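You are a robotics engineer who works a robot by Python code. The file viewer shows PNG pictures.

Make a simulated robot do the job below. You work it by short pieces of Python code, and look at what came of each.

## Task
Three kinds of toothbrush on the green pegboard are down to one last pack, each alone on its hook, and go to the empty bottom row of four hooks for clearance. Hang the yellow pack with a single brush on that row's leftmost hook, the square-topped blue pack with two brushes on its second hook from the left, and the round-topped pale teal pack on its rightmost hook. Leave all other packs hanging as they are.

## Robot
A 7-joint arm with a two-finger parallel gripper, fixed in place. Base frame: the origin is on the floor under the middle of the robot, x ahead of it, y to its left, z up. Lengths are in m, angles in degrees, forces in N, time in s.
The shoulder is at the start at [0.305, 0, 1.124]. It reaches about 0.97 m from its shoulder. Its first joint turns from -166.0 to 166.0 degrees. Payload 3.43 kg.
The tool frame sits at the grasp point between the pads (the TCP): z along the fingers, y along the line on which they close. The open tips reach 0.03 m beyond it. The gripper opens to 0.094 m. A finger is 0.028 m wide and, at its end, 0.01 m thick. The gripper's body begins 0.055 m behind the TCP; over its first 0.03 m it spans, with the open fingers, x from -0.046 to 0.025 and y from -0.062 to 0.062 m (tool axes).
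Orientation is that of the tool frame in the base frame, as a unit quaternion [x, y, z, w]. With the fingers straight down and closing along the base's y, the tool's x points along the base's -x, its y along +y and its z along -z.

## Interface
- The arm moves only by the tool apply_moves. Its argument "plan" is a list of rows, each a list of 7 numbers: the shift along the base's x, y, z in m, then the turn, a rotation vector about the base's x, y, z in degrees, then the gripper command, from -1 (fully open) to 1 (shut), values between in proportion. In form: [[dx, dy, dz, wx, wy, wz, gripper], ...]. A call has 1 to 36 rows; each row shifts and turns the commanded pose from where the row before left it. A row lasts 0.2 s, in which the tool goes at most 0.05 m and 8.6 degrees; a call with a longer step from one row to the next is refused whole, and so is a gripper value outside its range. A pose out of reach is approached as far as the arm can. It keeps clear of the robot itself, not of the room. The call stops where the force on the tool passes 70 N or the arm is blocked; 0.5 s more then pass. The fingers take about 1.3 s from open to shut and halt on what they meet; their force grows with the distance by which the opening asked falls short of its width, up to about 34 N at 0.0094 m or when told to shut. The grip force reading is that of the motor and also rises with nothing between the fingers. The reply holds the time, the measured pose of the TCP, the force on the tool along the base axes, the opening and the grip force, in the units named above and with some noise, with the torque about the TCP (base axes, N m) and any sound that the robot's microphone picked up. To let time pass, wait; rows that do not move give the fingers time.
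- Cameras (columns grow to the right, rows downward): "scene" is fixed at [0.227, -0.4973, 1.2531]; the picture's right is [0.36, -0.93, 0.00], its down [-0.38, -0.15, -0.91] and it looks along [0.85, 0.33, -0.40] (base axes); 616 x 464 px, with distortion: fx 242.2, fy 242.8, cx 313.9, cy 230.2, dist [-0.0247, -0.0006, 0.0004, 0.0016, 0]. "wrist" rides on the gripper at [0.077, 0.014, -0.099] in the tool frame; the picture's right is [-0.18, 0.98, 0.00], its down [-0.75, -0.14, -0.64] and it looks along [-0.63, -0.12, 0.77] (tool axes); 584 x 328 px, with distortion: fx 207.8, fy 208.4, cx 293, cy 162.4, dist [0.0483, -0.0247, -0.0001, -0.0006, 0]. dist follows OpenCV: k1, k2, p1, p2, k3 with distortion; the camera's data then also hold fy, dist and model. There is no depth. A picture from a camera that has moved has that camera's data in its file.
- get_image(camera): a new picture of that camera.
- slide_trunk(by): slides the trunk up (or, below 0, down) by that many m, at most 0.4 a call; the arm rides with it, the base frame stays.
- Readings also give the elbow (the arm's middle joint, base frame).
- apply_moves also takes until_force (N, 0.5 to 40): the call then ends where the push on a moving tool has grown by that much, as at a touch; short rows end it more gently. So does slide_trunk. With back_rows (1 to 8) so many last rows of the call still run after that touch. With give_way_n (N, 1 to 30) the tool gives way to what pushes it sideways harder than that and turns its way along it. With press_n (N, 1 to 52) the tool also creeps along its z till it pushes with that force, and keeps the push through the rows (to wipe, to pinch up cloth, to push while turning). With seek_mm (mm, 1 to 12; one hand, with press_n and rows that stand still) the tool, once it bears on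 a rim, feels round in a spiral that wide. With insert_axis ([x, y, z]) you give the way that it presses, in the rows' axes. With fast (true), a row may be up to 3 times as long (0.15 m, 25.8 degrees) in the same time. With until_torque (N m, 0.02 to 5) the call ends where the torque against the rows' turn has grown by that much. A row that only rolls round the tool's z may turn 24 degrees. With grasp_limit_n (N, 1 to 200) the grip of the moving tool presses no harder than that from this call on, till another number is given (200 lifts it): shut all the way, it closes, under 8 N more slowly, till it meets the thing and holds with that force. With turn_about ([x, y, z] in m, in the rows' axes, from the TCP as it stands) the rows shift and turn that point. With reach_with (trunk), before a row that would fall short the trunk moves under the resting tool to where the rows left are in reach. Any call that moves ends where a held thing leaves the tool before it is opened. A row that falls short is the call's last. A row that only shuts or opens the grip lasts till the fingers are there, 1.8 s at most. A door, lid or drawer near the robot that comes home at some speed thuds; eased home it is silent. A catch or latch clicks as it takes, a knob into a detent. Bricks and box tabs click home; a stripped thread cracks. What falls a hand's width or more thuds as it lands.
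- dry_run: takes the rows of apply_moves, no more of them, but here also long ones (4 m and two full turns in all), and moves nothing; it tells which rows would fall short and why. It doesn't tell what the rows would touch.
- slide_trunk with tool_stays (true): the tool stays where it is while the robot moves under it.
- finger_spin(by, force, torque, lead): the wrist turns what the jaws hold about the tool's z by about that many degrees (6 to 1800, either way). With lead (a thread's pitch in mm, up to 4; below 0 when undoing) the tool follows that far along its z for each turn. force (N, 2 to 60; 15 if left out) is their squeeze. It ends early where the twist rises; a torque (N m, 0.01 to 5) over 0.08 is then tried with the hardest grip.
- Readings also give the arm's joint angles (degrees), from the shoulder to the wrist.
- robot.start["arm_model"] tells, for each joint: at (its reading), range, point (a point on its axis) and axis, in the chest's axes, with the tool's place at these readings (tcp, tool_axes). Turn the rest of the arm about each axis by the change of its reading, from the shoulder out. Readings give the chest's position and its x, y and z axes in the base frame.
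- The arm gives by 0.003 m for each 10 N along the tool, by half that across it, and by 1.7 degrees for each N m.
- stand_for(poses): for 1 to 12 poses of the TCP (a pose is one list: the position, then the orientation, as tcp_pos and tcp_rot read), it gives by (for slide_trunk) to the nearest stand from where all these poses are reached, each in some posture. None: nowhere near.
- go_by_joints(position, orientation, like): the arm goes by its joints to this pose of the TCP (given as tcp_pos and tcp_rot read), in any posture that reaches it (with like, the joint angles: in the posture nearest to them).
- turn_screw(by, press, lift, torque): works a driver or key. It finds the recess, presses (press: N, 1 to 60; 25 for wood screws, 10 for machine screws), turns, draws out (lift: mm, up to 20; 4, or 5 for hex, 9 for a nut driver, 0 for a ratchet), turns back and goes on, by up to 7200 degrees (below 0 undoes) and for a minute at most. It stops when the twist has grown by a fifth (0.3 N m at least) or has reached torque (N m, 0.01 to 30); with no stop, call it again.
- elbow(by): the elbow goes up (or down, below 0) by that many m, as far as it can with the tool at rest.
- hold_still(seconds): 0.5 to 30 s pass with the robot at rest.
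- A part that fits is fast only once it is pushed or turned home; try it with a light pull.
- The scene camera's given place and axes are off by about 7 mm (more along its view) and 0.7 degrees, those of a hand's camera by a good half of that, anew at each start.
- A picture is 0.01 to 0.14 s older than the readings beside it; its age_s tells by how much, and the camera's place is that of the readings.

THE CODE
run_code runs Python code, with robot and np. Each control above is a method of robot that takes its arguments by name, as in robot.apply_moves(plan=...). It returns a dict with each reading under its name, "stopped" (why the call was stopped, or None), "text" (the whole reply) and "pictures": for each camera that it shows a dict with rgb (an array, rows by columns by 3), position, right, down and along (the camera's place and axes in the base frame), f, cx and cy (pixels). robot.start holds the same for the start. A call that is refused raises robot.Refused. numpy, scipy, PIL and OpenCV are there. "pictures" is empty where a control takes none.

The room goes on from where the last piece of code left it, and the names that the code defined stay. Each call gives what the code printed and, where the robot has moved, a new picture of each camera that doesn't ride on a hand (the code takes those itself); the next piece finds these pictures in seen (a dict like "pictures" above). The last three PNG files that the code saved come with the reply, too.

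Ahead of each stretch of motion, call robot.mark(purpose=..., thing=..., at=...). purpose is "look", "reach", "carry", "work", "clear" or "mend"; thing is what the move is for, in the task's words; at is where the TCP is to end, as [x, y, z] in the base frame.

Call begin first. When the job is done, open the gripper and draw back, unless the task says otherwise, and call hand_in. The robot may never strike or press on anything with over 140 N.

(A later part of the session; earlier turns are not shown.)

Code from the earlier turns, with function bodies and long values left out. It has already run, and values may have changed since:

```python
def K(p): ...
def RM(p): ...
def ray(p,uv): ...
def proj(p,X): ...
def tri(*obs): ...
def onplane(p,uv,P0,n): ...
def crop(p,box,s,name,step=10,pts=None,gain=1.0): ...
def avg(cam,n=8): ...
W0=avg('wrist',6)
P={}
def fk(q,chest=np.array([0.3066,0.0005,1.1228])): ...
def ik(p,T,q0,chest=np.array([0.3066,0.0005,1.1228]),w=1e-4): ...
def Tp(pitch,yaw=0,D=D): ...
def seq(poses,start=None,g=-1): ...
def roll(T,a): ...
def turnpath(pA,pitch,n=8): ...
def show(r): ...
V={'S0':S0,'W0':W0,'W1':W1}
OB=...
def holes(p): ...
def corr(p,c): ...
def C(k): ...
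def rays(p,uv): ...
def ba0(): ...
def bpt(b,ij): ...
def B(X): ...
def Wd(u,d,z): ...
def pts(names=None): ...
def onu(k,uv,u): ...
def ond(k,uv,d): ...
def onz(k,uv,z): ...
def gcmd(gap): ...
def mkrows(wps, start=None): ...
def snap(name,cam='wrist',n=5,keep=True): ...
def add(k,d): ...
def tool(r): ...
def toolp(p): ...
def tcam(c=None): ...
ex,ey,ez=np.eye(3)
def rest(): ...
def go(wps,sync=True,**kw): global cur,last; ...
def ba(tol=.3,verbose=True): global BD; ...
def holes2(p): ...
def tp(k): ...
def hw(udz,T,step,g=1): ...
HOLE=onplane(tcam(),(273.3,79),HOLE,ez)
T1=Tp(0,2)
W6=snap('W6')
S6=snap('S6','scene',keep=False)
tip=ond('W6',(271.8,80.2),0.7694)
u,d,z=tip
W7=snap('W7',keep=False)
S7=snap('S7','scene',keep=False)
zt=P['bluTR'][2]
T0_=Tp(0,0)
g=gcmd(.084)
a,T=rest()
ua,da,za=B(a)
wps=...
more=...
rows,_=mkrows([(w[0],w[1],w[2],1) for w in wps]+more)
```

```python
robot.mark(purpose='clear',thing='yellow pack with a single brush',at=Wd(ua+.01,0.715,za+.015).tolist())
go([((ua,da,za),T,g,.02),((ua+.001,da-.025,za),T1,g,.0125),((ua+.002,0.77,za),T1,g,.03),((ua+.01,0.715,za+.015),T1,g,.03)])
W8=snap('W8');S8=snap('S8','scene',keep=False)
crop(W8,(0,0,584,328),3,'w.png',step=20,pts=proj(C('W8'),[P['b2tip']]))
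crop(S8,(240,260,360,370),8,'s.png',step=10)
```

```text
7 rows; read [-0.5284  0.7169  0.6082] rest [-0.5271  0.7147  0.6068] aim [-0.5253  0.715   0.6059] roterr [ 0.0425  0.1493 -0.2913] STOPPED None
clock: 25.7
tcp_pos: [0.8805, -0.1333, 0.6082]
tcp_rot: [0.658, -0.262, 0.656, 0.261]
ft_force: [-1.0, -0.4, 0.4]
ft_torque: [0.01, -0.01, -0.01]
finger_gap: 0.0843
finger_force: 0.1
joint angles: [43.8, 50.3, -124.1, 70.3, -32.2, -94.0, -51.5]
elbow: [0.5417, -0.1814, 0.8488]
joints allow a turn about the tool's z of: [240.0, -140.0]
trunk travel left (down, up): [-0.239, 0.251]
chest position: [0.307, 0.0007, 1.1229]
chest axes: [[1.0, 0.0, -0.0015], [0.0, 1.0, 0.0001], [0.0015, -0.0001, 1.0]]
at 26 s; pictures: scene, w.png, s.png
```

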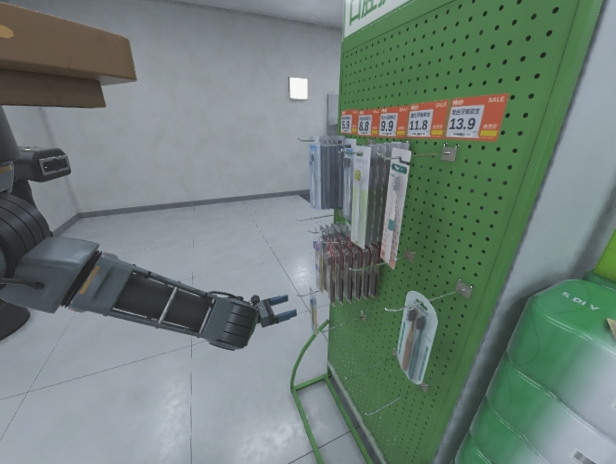

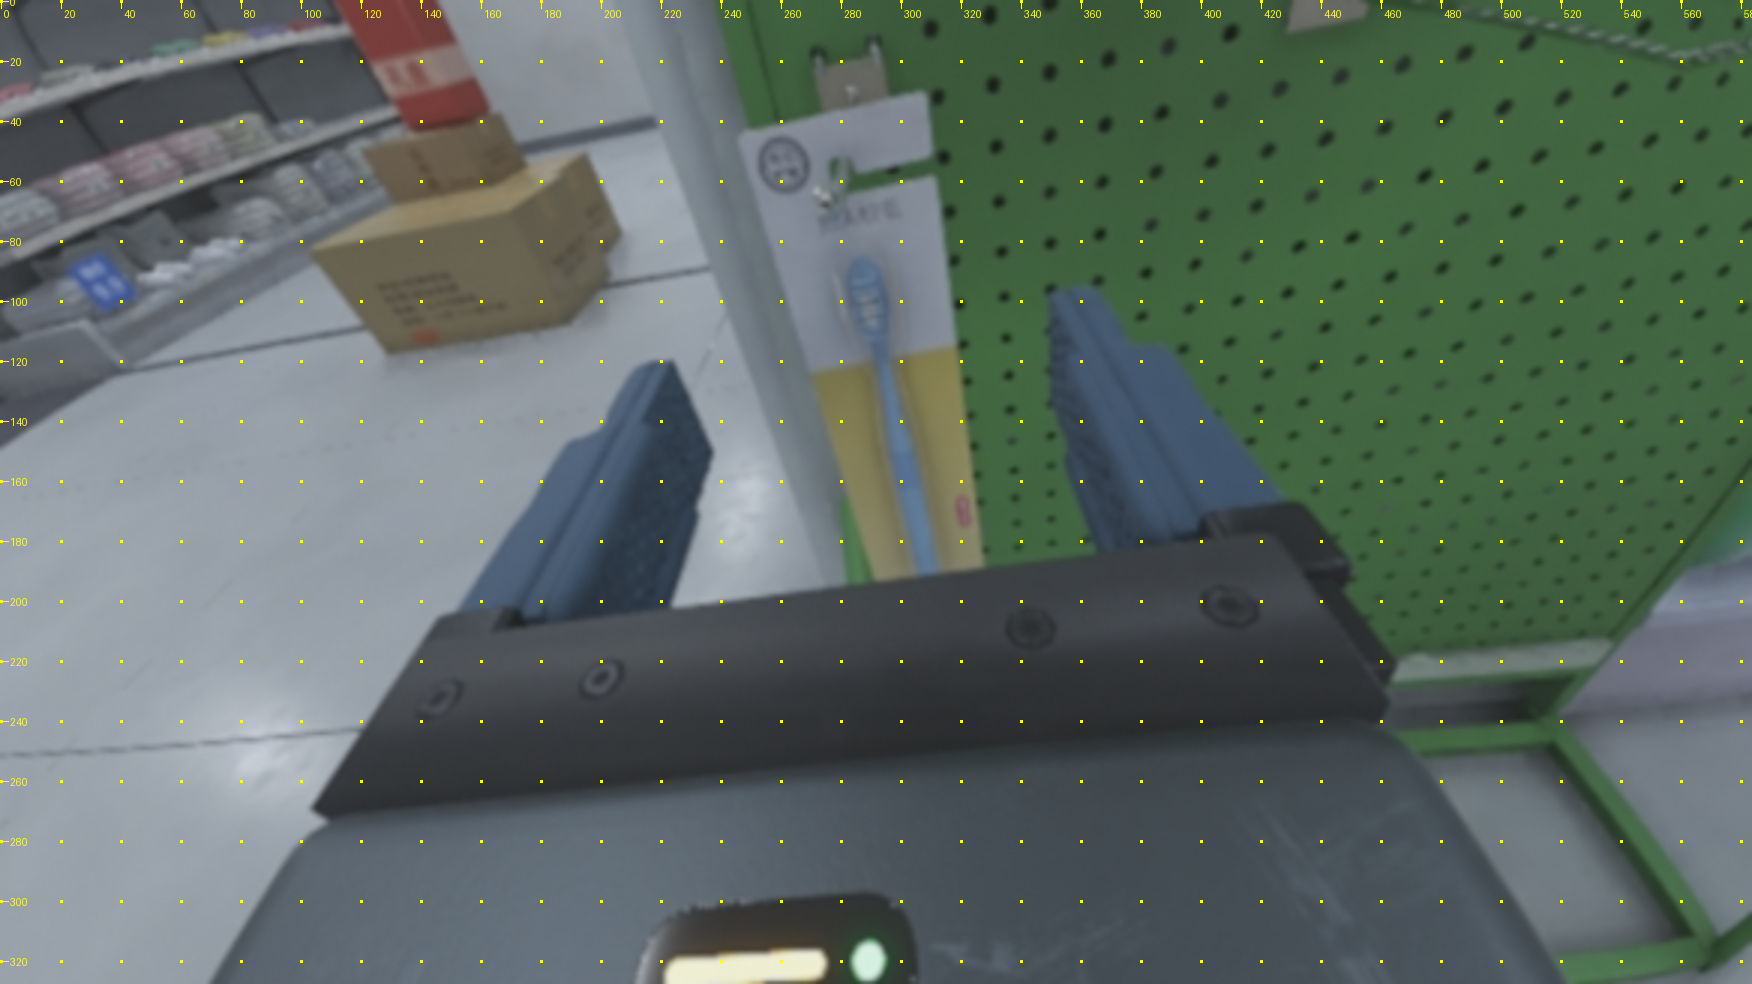

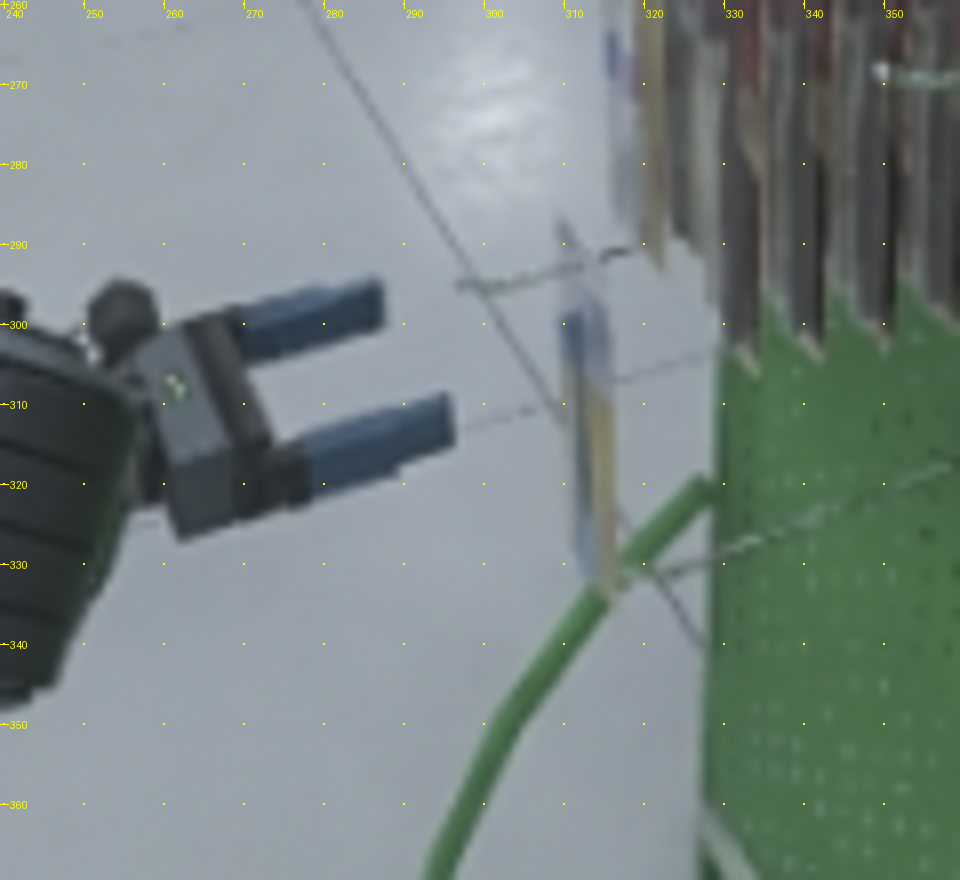

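```python
wps=[((-0.513,0.705,0.65),T1,g,.05),((-0.40,0.705,1.125),T0_,g,.046),((-0.389,0.735,1.172),T0_,g,.03)]
cur=rest();print(robot.dry_run(plan=mkrows(wps)[0])['text'])
robot.mark(purpose='reach',thing='square-topped blue pack with two brushes',at=Wd(-0.388,0.862,1.172).tolist())
go(wps)
W9=snap('W9');S9=snap('S9','scene',keep=False)
crop(W9,(0,0,584,328),3,'w.png',step=20,pts=proj(C('W9'),[P['bluetip'],P['bluTR']]))
crop(W9,(230,10,330,110),12,'w2.png',step=5,pts=proj(C('W9'),[P['bluetip'],P['bluTR']]))
crop(W0,(55,150,175,290),9,'w3.png',step=5)
```

```text
every row is in reach
14 rows; read [-0.3878  0.7358  1.1739] rest [-0.3864  0.7361  1.1723] aim [-0.389  0.735  1.172] roterr [ 0.1225 -0.0351  0.0218] STOPPED None
clock: 28.9
tcp_pos: [0.7945, -0.2461, 1.1739]
tcp_rot: [0.655, -0.271, 0.652, 0.27]
ft_force: [0.4, 0.3, 0.1]
ft_torque: [0.01, 0.04, -0.01]
finger_gap: 0.0843
finger_force: 0.1
joint angles: [75.2, 80.4, -74.8, 135.6, -0.3, -104.1, -107.9]
elbow: [0.4403, -0.3769, 1.0638]
joints allow a turn about the tool's z of: [360.0, -70.0]
trunk travel left (down, up): [-0.239, 0.251]
chest position: [0.3054, -0.0014, 1.1218]
chest axes: [[1.0, 0.0002, -0.0014], [-0.0002, 1.0, 0.0006], [0.0014, -0.0006, 1.0]]
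at 29 s; pictures: scene, w.png, w2.png, w3.png
```

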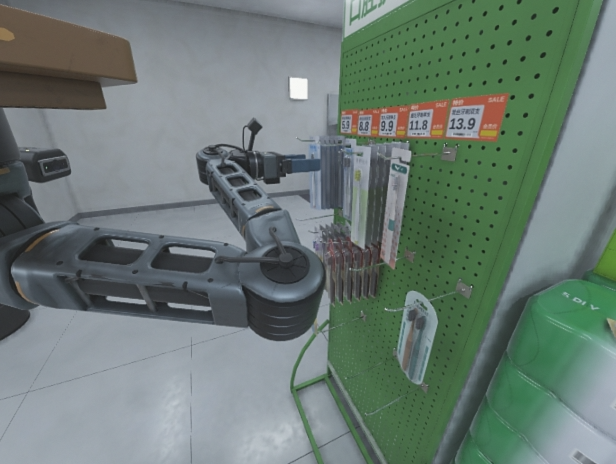

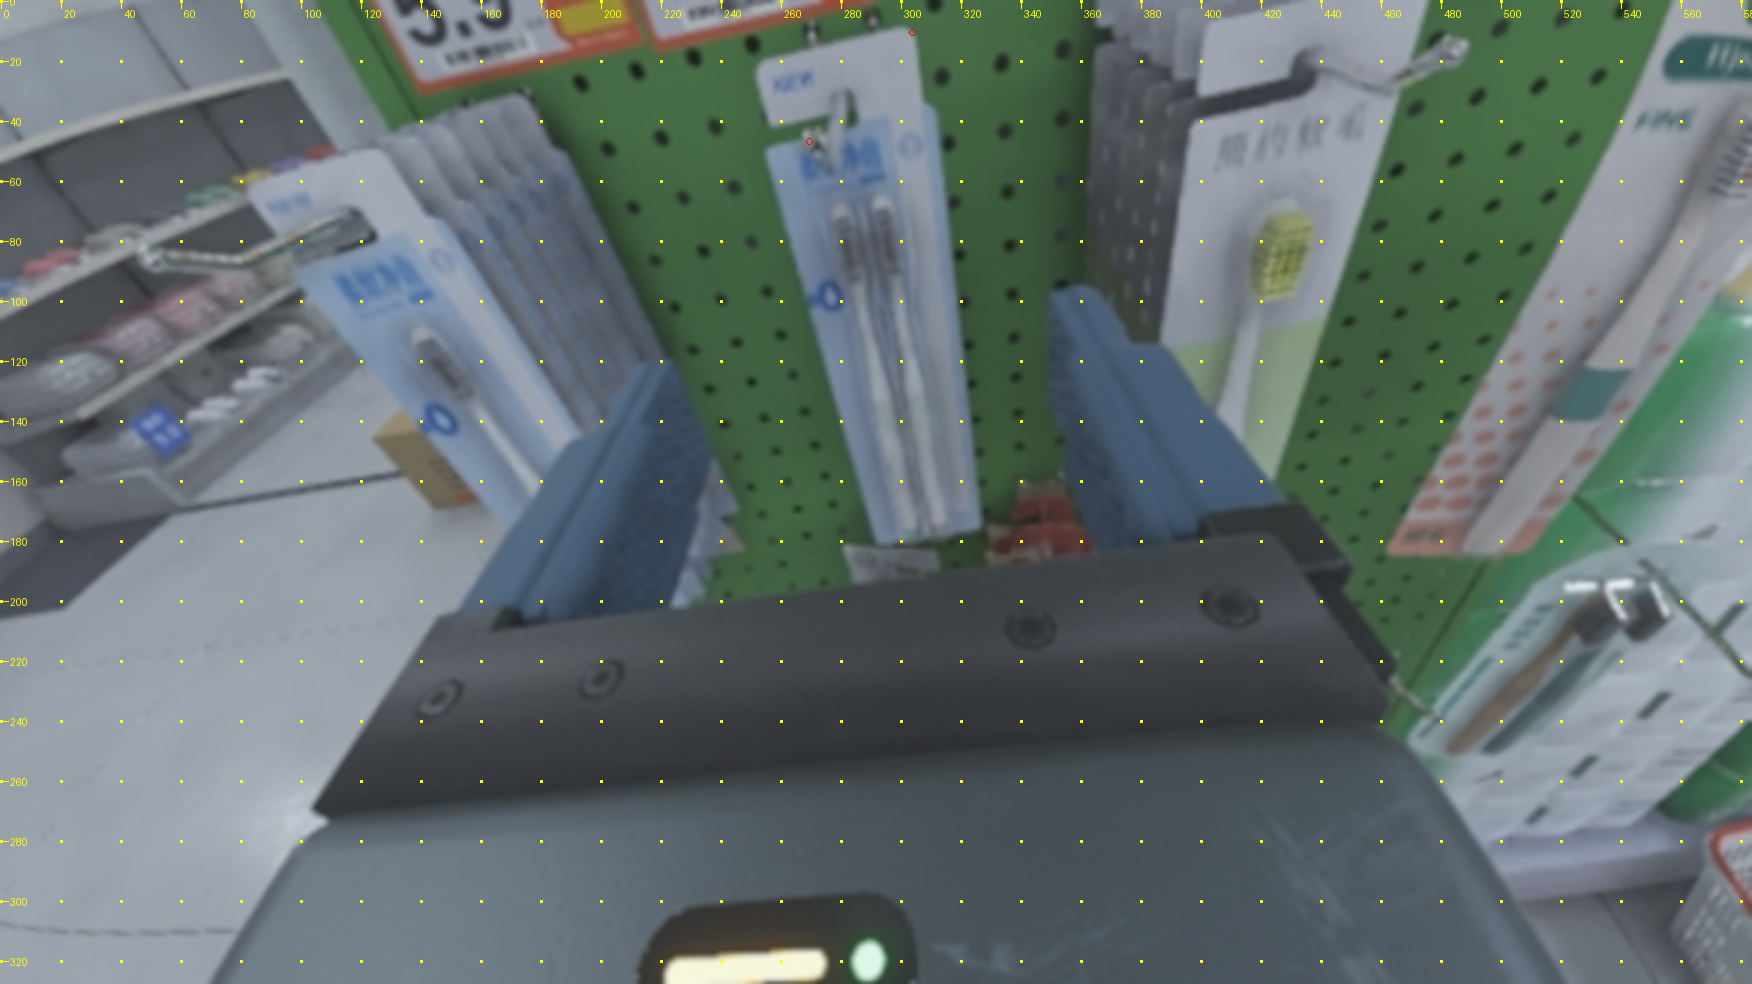

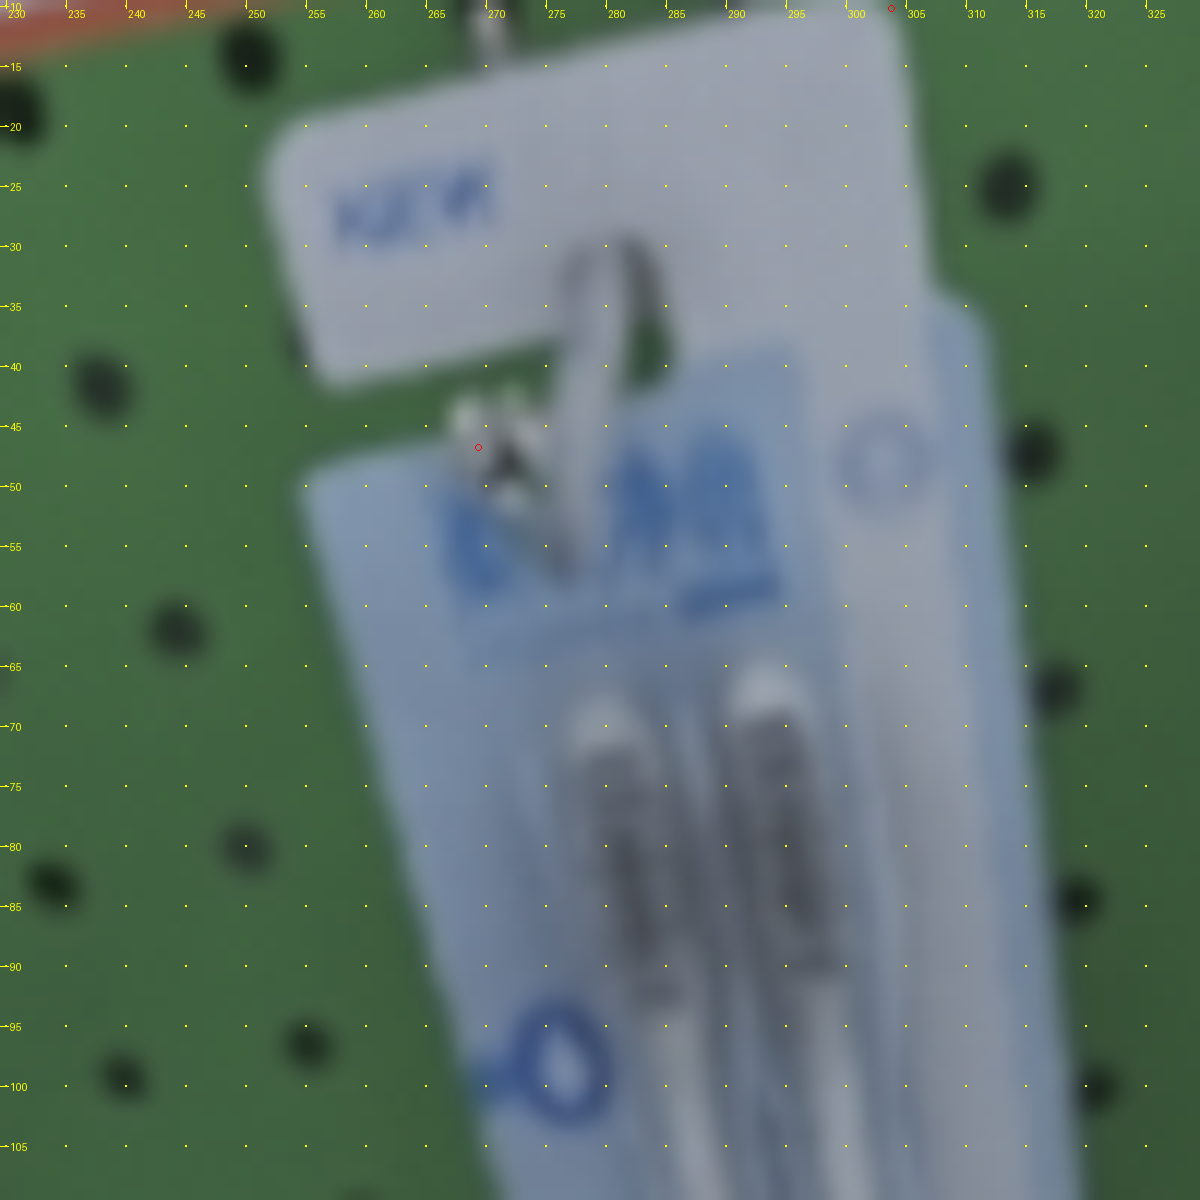

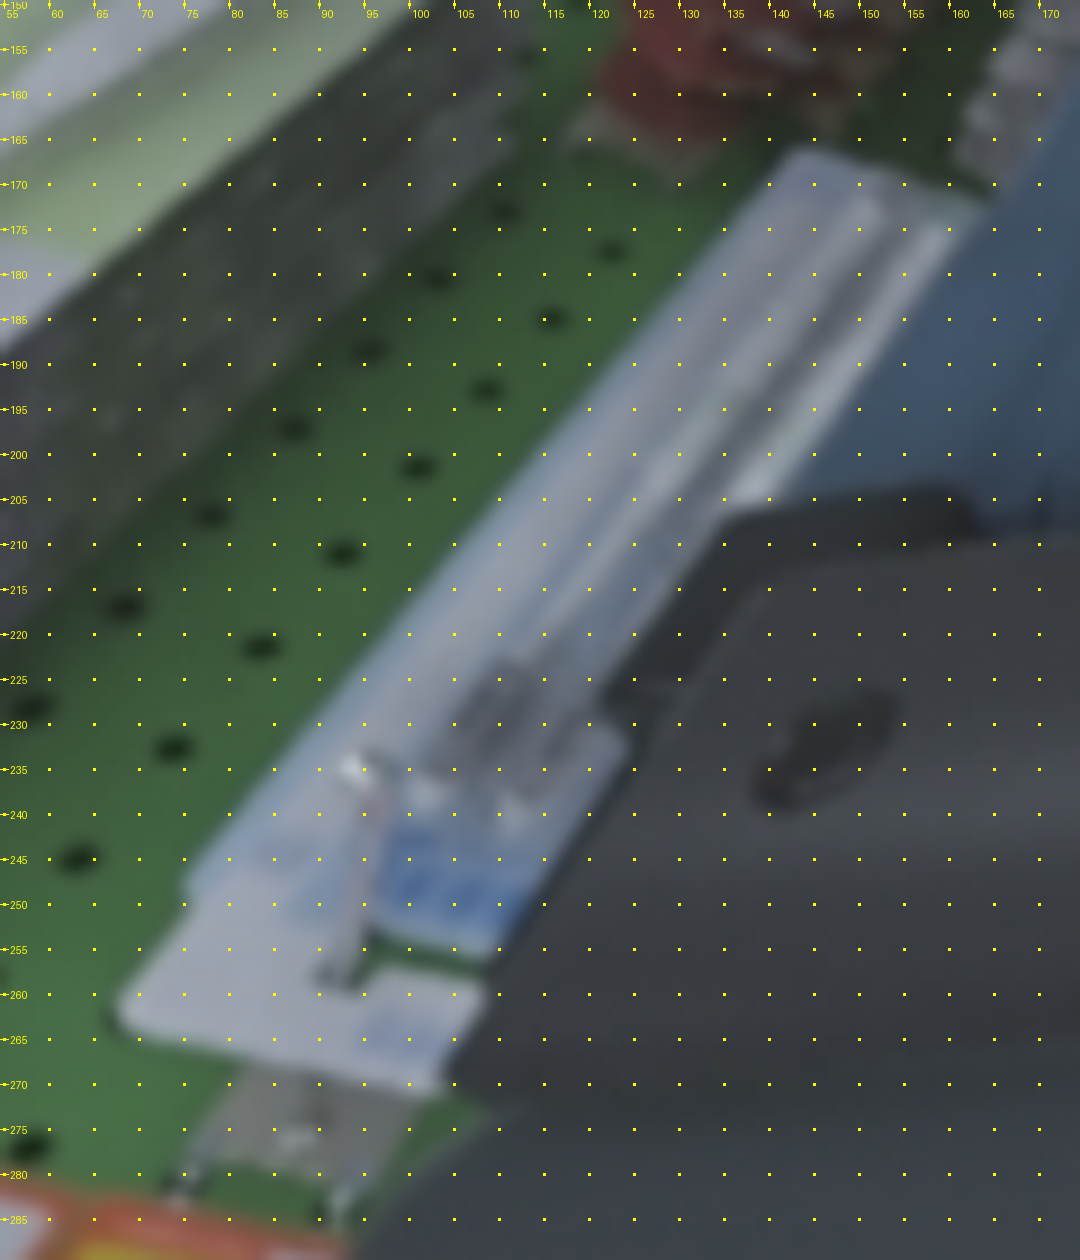

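```python
add('W9',{'bluTR':(304.3,8.3),'bluetip':(271,46.3),'bluBR':(327.5,176),'bluBL':(292,181.3),'bluO':(303.3,48),'bluSh':(311.5,34.5),'bluhole':(279.7,32),'pinkBL':(461,184),'pinkBR':(509.5,184)})
add('W0',{'bluTR':(66.3,263.3),'bluetip':(95,235.2),'bluBR':(142.8,165.2),'bluO':(86,244),'bluSh':(74,249),'bluhole':(92.7,257.6)})
add('S0',{'bluBL':(342.5,216),'bluetip':(316.5,141.3)})
add('W6',{'b1tip':(271.8,80.2)});add('W8',{'b1tip':(274,64.8)})
ba(.2);pts([n for n in OB if n[:3]=='blu' or n in('b1tip','b2tip','b4tip')])
k='W9';zt=P['bluTR'][2]
print('top',onz(k,(250.7,20),zt),onz(k,(304.3,8.3),zt));print('topW0',onz('W0',(66.3,263.3),zt),onz('W0',(102,271.2),zt))
zb=P['bluBR'][2];print('bot',onz(k,(292,181.3),zb),onz(k,(327.5,176),zb))
dd=B(P['bluTR'])[1]+.001
for uv in((261,75),(315,68),(276.5,31),(283.3,29.3),(286,41.5),(277,37.8),(277,43.5)):print(uv,ond(k,uv,dd))
print('green',ond(k,(390,100),0.835),'tip',ond(k,(484,17),0.78),'left stack',ond(k,(175,115),0.835))
print('bend',onz(k,(276.8,55),1.2135),onu('S0',(323,144.7),-0.387),onu('S0',(335,144.6),-0.387),onu('S0',(366,142.8),-0.386))
print(B(tp(k)[0]),B(toolp(V[k])[0]))
```

```text
{'S': array([ 0.0033,  0.0003, -0.0121,  0.0099,  0.0062, -0.0078]), 'W': array([ 0.0037,  0.0028, -0.0021, -0.0003,  0.0056,  0.0019])} [-0.0012  0.9488 -0.0236  0.8539]
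W3 13 med 0.08 [-0.0003  0.0001 -0.0005 -0.      0.      0.0003]
W4 15 med 0.07 [-0.0007  0.0003  0.     -0.0002 -0.0002 -0.0001]
W6 160 med 0.12 [ 0.      0.0003 -0.0001  0.0003 -0.0007 -0.0012]
W8 160 med 0.11 [-0.0002  0.0003  0.0002 -0.001  -0.0004  0.0006]
W9 88 med 0.12 [ 0.0005  0.0008  0.0002 -0.0013  0.0016 -0.0003]
b4tip [-0.0615  0.7656  0.6437] [[0.1, -0.3], [-0.3, -0.8], [-0.6, -0.3]]
b2tip [-0.3344  0.7684  0.643 ] [[-0.5, 0.4], [-0.3, 0.6]]
bluetip [-0.3875  0.7806  1.2219] [[0.1, 0.2], [-0.6, -0.3], [-1.5, -0.7]]
b1tip [-0.5322  0.7699  0.6432] [[0.0, -0.1], [-0.2, -0.3], [-0.1, 0.4], [-0.3, -1.0], [-0.3, -0.2]]
bluTR [-0.3605  0.8791  1.2289] [[0.1, 0.1], [-0.1, -0.4], [-0.6, -0.7]]
bluBR [-0.3544  0.8848  0.9998] [[0.1, 0.1], [0.0, 0.1]]
bluBL [-0.4153  0.8863  0.9979] [[0.0, -0.2], [-0.1, 0.1]]
bluO [-0.3659  0.8798  1.1957] [[-0.1, 0.1], [-0.1, 0.0]]
bluSh [-0.3556  0.8849  1.2053] [[-0.0, 0.0], [-0.0, 0.0]]
bluhole [-0.3867  0.8751  1.2147] [[-0.1, 0.1], [-0.1, 0.0]]
top [-0.412   0.8774  1.2289] [-0.3602  0.8711  1.2289]
topW0 [-0.3607  0.8804  1.2289] [-0.4086  0.8795  1.2289]
bot [-0.4149  0.8839  0.9998] [-0.3546  0.885   0.9998]
(261, 75) [-0.4171  0.8801  1.1779]
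(315, 68) [-0.3559  0.8801  1.174 ]
(276.5, 31) [-0.3899  0.8801  1.2155]
(283.3, 29.3) [-0.3829  0.8801  1.2156]
(286, 41.5) [-0.3824  0.8801  1.2049]
(277, 37.8) [-0.3908  0.8801  1.2097]
(277, 43.5) [-0.392   0.8801  1.2048]
green [-0.2879  0.835   1.1432] tip [-0.2627  0.78    1.2131] left stack [-0.5076  0.835   1.1678]
bend [-0.3855  0.7922  1.2135] [-0.387   0.7986  1.2139] [-0.387   0.8336  1.2135] [-0.386   0.9302  1.2167]
[-0.3859  0.7356  1.1714] [-0.3864  0.7361  1.1723]
at 29 s; pictures: none, as the robot has not moved
```

```python
gb=np.array([-0.3872,0.8645,1.173]);g=gcmd(.084)
robot.mark(purpose='reach',thing='square-topped blue pack with two brushes',at=Wd(*gb).tolist())
go([(gb-[0,.014,0],T0_,g,.023),(gb,T0_,g,.007)])
W10=snap('W10');S10=snap('S10','scene',keep=False)
crop(W10,(150,0,450,220),5,'w.png',step=10,pts=proj(C('W10'),[P[n] for n in P if n[:3]=='blu']))
crop(S10,(250,95,380,200),10,'s.png',step=10,gain=1.2)
```

```text
7 rows; read [-0.3894  0.867   1.1755] rest [-0.3884  0.8658  1.1739] aim [-0.3872  0.8645  1.173 ] roterr [0.1627 0.0218 0.096 ] STOPPED None
clock: 31.3
tcp_pos: [0.8884, -0.3377, 1.1755]
tcp_rot: [0.654, -0.271, 0.653, 0.27]
ft_force: [0.1, 0.5, -0.4]
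ft_torque: [-0.04, 0.0, 0.01]
finger_gap: 0.0843
finger_force: 0.0
joint angles: [74.1, 80.9, -74.4, 114.2, -0.2, -83.9, -107.9]
elbow: [0.451, -0.3749, 1.0732]
joints allow a turn about the tool's z of: [360.0, -80.0]
trunk travel left (down, up): [-0.239, 0.251]
chest position: [0.3054, -0.0015, 1.1218]
chest axes: [[1.0, 0.0, -0.0014], [0.0, 1.0, 0.0006], [0.0014, -0.0006, 1.0]]
at 31 s; pictures: scene, w.png, s.png
```

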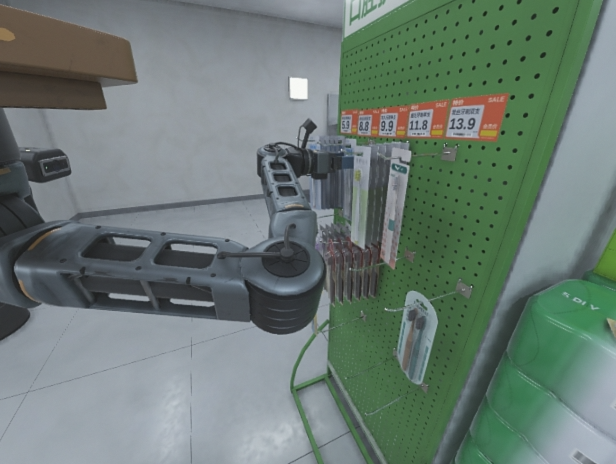

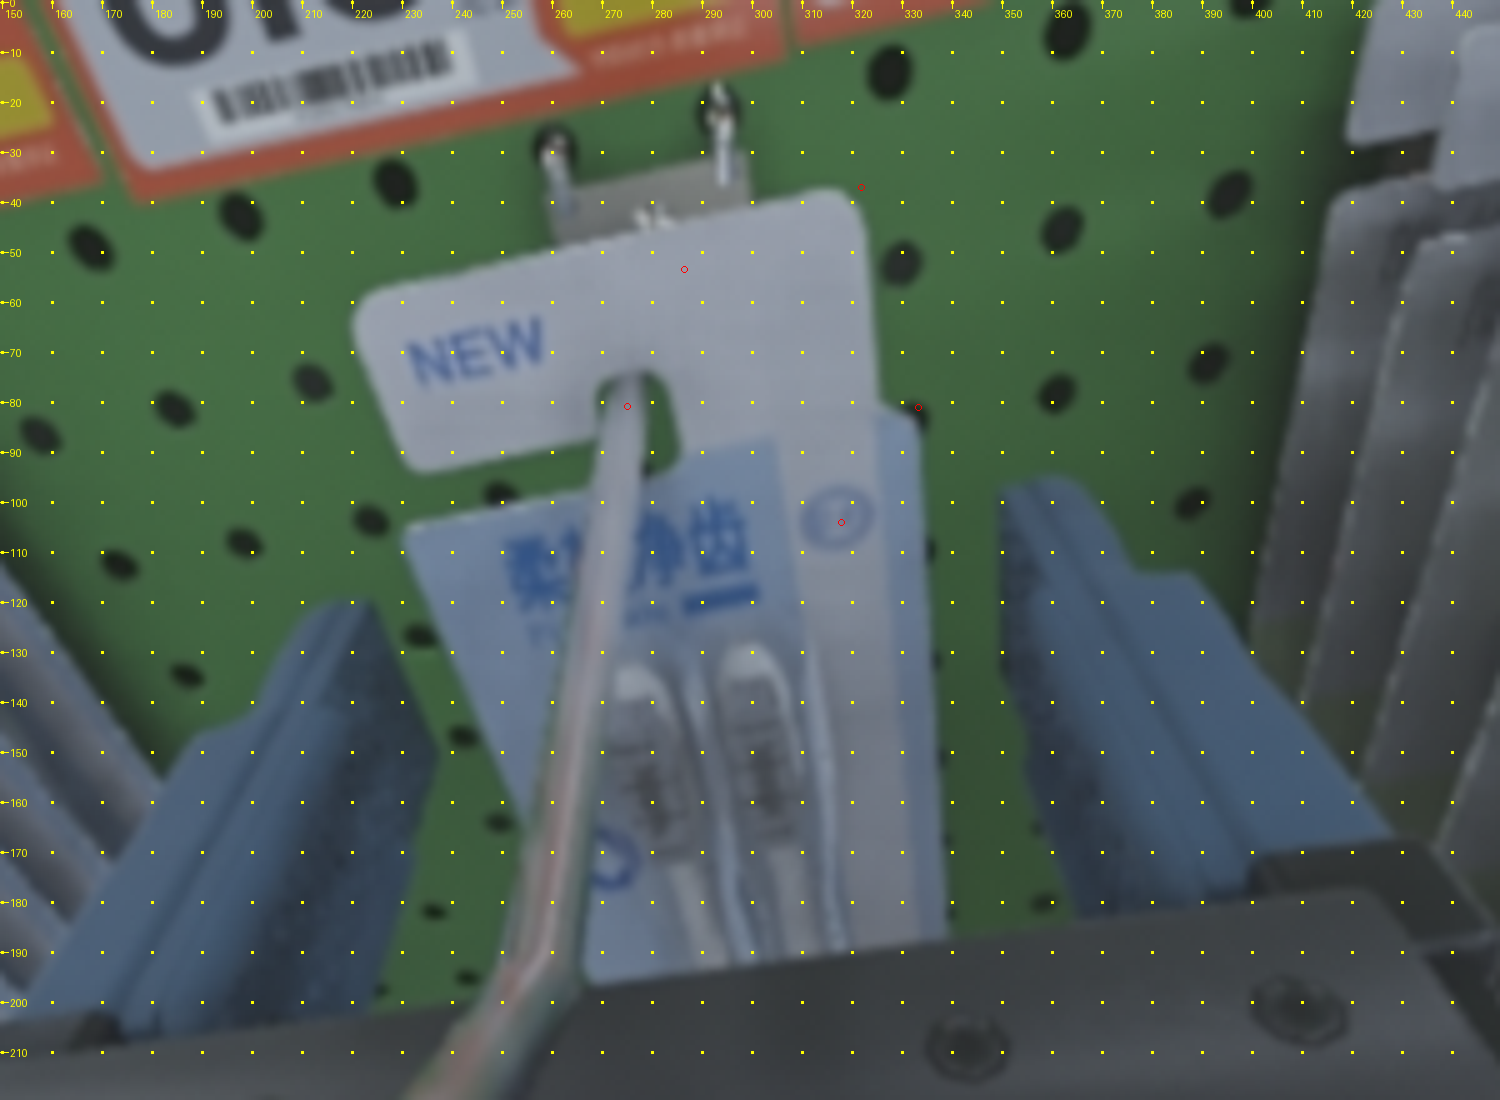

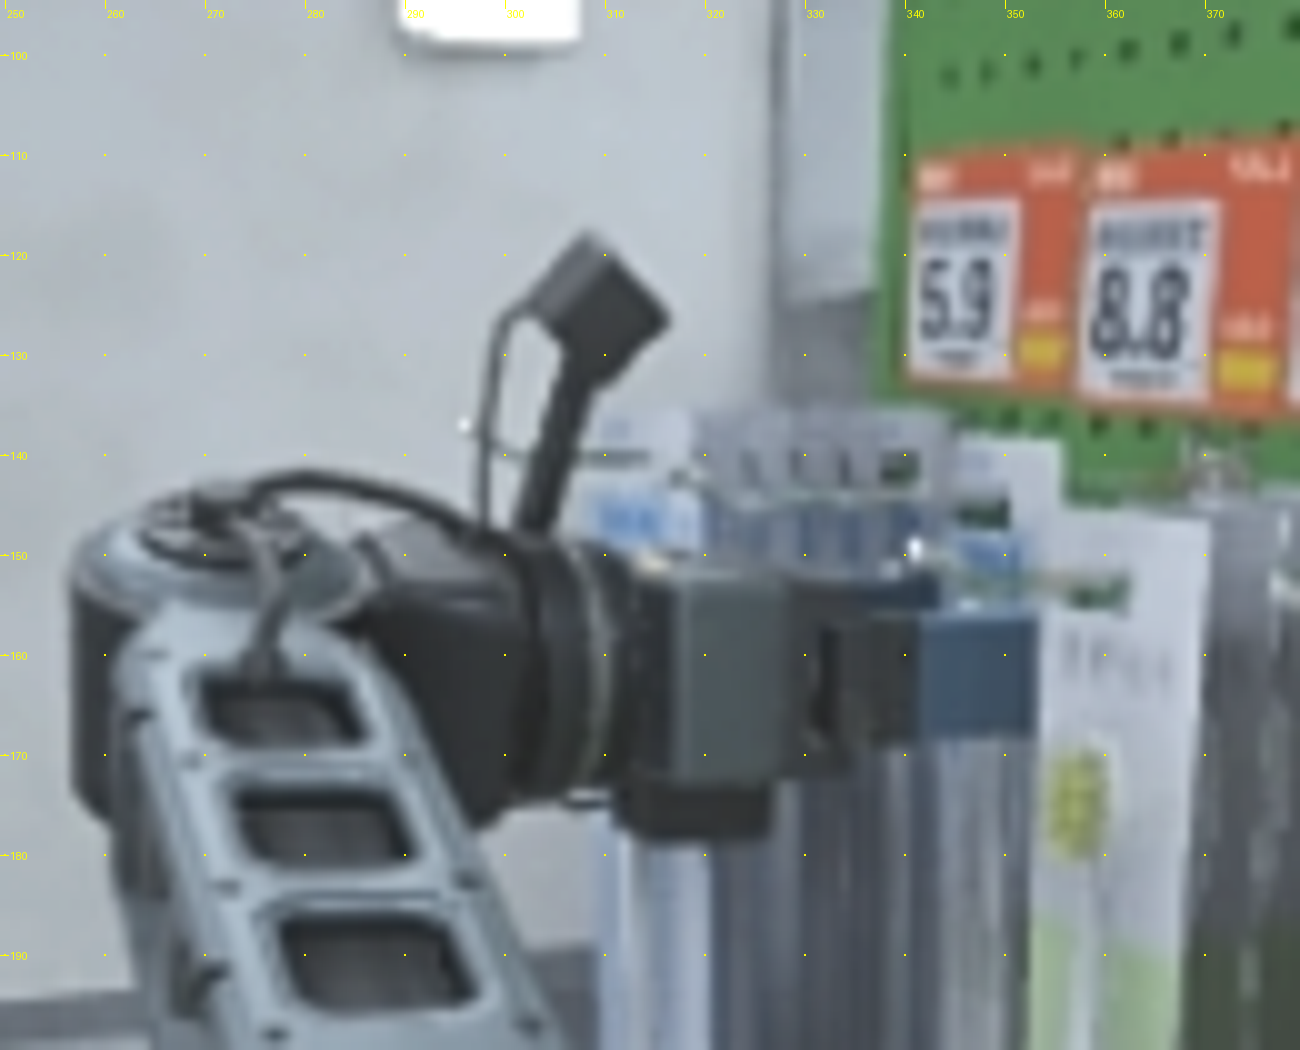

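```python
add('W10',{'bluTR':(321.7,35.3),'bluO':(317,103),'bluTL':(217,59.5),'bluSL':(229.3,105),'bluBar':(293.7,119.7)})
add('W9',{'bluTL':(250.6,20),'bluSL':(254,48.8),'bluBar':(290.2,59.3)})
ba(.2);pts([n for n in OB if n[:3]=='blu'])
a,T=tp('W10');print(B(a),B(toolp(W10)[0]))
for n in('bluTR','bluTL','bluO','bluSL','bluBar'):print(n,T.T@(P[n]-a))
zc=np.mean([(T.T@(P[n]-a))[2] for n in('bluO','bluSL','bluBar')])
L=onplane(tcam(),(244.3,140),[0,0,zc],ez);Rr=onplane(tcam(),(336,130),[0,0,zc],ez);print(zc,L,Rr,(L+Rr)/2)
dy=(L[1]+Rr[1])/2-0.0005
assert abs(dy)<.004 and .008<zc<.021
a,T=rest();t_=B(a+T@[0,dy,0])
go([(t_,T,gcmd(.072),.02),(t_,T,1,.02),(t_,T,1,.02)],grasp_limit_n=12)
W11=snap('W11')
crop(W11,(120,0,420,328),4,'w.png',step=10,pts=proj(C('W11'),[P[n] for n in ('bluTR','bluTL','bluO','bluSL','bluBar','bluetip')]))
crop(W11,(240,55,320,115),16,'w2.png',step=5,gain=1.3)
```

```text
{'S': array([ 0.0033,  0.0003, -0.0121,  0.0099,  0.0062, -0.0078]), 'W': array([ 0.0037,  0.0028, -0.0021, -0.0002,  0.0057,  0.0019])} [-0.0012  0.9487 -0.0236  0.8539]
W4 15 med 0.07 [-0.0008  0.0003  0.     -0.0002 -0.0002 -0.0001]
W6 160 med 0.12 [-0.0001  0.0003 -0.0001  0.0003 -0.0008 -0.0012]
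W8 160 med 0.11 [-0.0002  0.0003  0.0002 -0.0011 -0.0005  0.0006]
W9 88 med 0.12 [ 0.0005  0.0007  0.0001 -0.0014  0.0015 -0.0003]
W10 16 med 0.14 [ 0.0004  0.0001  0.0005  0.0003  0.0003 -0.0001]
bluetip [-0.3875  0.7805  1.222 ] [[0.1, 0.2], [-0.5, -0.3], [-1.5, -0.7]]
bluTR [-0.3604  0.8791  1.229 ] [[0.1, 0.1], [-0.3, -0.3], [-0.6, -0.9], [-0.4, 0.7]]
bluBR [-0.3545  0.8847  0.9999] [[0.1, 0.1], [0.0, 0.1]]
bluBL [-0.4153  0.8862  0.9979] [[0.0, -0.2], [-0.1, 0.1]]
bluO [-0.3659  0.8805  1.1956] [[-0.0, 0.1], [-0.1, 0.1], [0.1, 0.3]]
bluSh [-0.3556  0.885   1.2053] [[-0.0, 0.0], [-0.0, 0.0]]
bluhole [-0.3867  0.8752  1.2147] [[-0.1, 0.1], [-0.1, 0.0]]
bluTL [-0.4118  0.8758  1.229 ] [[-0.0, -0.0], [0.0, 0.0]]
bluSL [-0.4167  0.88    1.2043] [[-0.3, -0.2], [0.2, 0.1]]
bluBar [-0.3814  0.8806  1.1876] [[-0.1, 0.0], [0.1, -0.0]]
[-0.388   0.8662  1.1735] [-0.3884  0.8658  1.1739]
bluTR [0.0555 0.0275 0.0128]
bluTL [ 0.0555 -0.0239  0.0095]
bluO [0.0222 0.0221 0.0143]
bluSL [ 0.0308 -0.0287  0.0138]
bluBar [0.0142 0.0066 0.0144]
0.014164463586703827 [ 0.0056 -0.0283  0.0142] [0.002  0.0321 0.0142] [0.0038 0.0019 0.0142]
3 rows; read [-0.3883  0.8647  1.1757] rest [-0.3884  0.8647  1.1738] aim [-0.3869  0.8658  1.1739] roterr [-0.1405 -0.1401  0.0317] STOPPED None
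clock: 33.9
tcp_pos: [0.886, -0.3369, 1.1757]
tcp_rot: [0.653, -0.27, 0.654, 0.27]
ft_force: [0.3, 0.0, -0.2]
mean force: [-0.31, -0.14, 0.05]
ft_torque: [0.0, -0.01, -0.05]
finger_gap: 0.0595
finger_force: 9.6
joint angles: [74.2, 80.7, -74.6, 114.6, -0.5, -83.9, -107.8]
elbow: [0.4476, -0.3745, 1.0701]
joints allow a turn about the tool's z of: [360.0, -80.0]
trunk travel left (down, up): [-0.239, 0.251]
chest position: [0.3054, -0.0015, 1.1218]
chest axes: [[1.0, 0.0, -0.0015], [0.0, 1.0, 0.0006], [0.0015, -0.0006, 1.0]]
at 34 s; pictures: scene, w.png, w2.png
```

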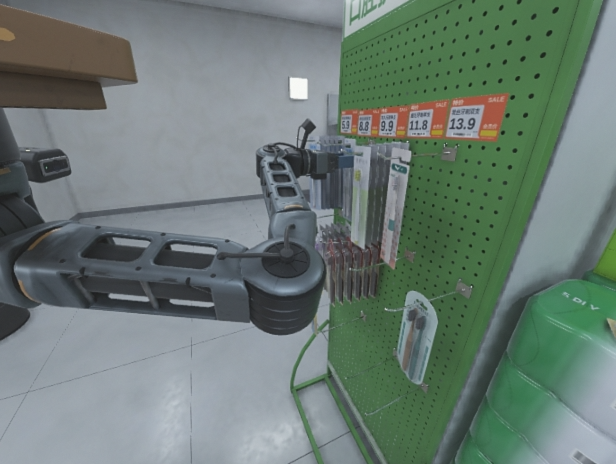

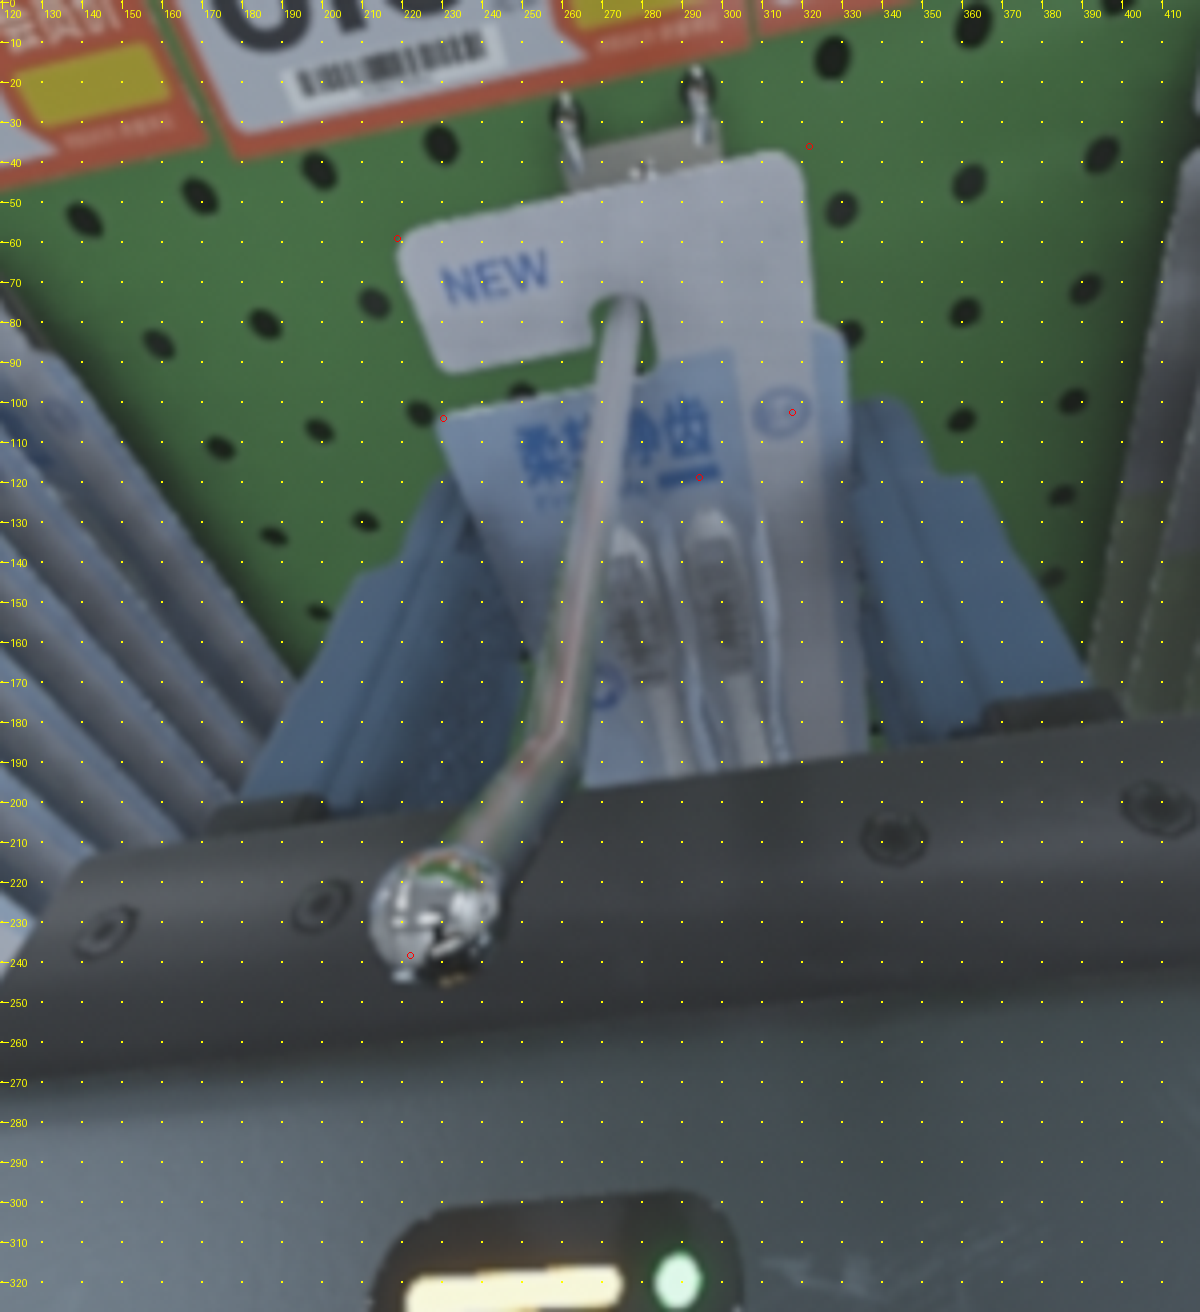

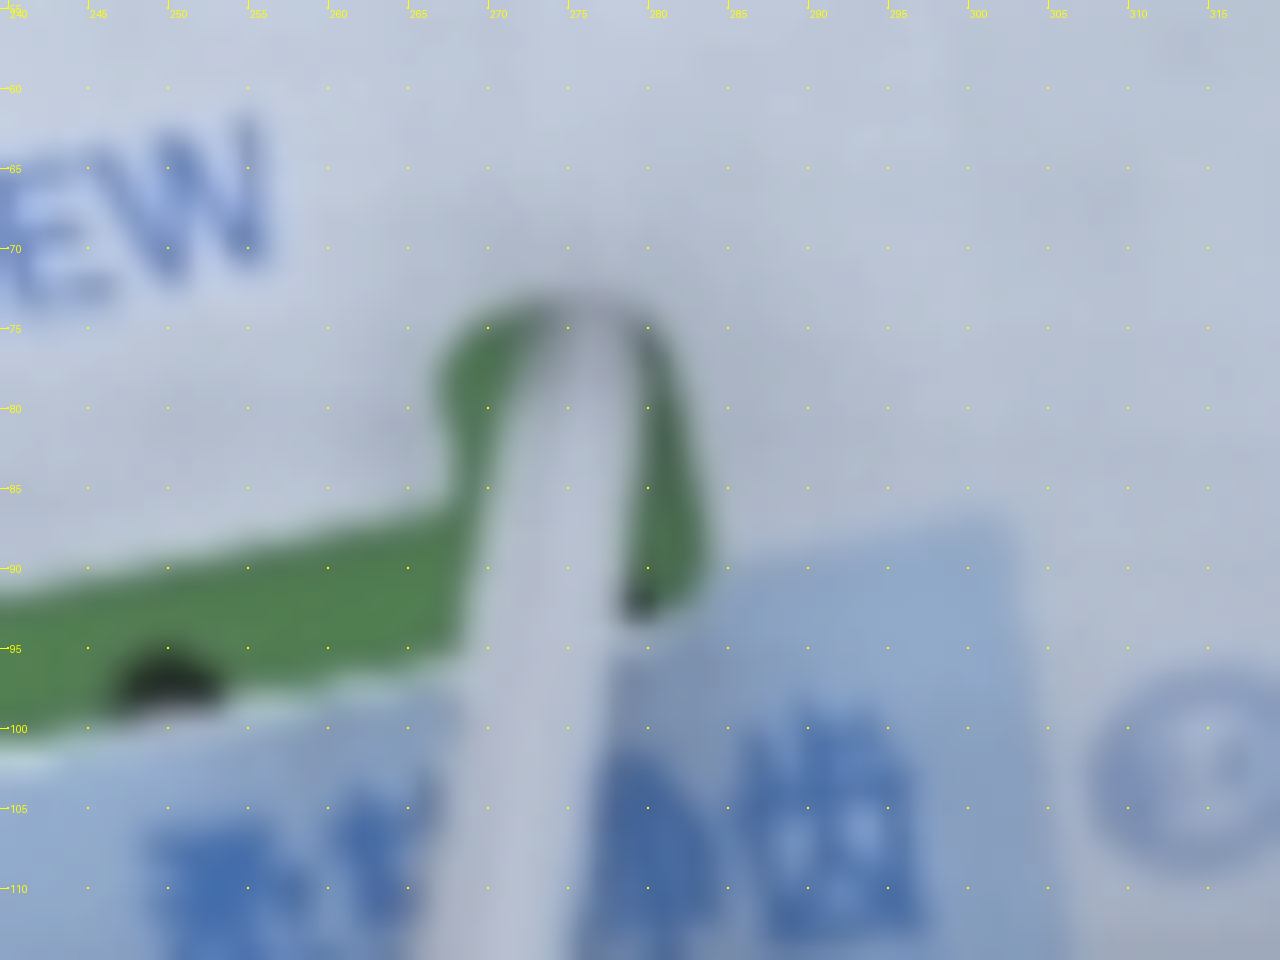

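```python
add('W11',{'bluetip':(228,228.5)});ba(.2,False);pts(['bluetip'])
a,T=tp('W11');OFF=toolp(W11)[0]-a;print('OFF',B(OFF))
HOLE=onplane(tcam(),(275.3,83.7),[0,0,0.0146],ez);print(HOLE,B(a+T@HOLE))
print('top',B(a+T@onplane(tcam(),(275,72.8),[0,0,0.0146],ez)),'wire',B(a+T@onplane(tcam(),(275.6,77),[0,0,0.0146],ez)))
for uv in((272.6,100),(267.5,130),(262,160),(257.5,187)):print(onz('W11',uv,1.2135))
print('base',ond('W11',(280,44),0.946))
print('b2');print(ond('S0',(362.5,316.5),0.946))
for uv in((322.5,331.3),(332.5,327.5),(343,323.7),(356,318.3)):print(onu('S0',uv,-0.335))
for uv in((561,19),(520,9),(490,2)):print(onu('W8',uv,-0.335),onz('W8',uv,0.634))
X,r_=tri((C('S0'),(322.7,331.3)),(C('W8'),(561,19)));print(B(X),r_)
crop(W8,(420,0,584,50),9,'w2.png',step=5,gain=1.3)
```

```text
bluetip [-0.3873  0.7811  1.2219] [[0.3, 0.2], [-0.8, -0.3], [-1.0, -0.9], [-5.4, 3.8]]
OFF [-0.0002  0.0001  0.0004]
[0.0375 0.0006 0.0146] [-0.3877  0.8791  1.2109]
top [-0.3865  0.8791  1.2165] wire [-0.3867  0.8791  1.2143]
[-0.3865  0.851   1.2135]
[-0.3864  0.8257  1.2135]
[-0.3865  0.8092  1.2135]
[-0.3864  0.7985  1.2135]
base [-0.3866  0.946   1.2174]
b2
[-0.336   0.946   0.6371]
[-0.335   0.7872  0.6331]
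[-0.335   0.8247  0.6349]
[-0.335   0.8655  0.6358]
[-0.335   0.9177  0.6403]
[-0.335   0.7866  0.6345] [-0.3331  0.7886  0.634 ]
[-0.335   0.8264  0.635 ] [-0.3314  0.8308  0.634 ]
[-0.335   0.8644  0.6365] [-0.3257  0.878   0.634 ]
[-0.334   0.7875  0.6342] [[0.0, -0.0], [0.1, 0.2]]
at 34 s; pictures: w2.png
```

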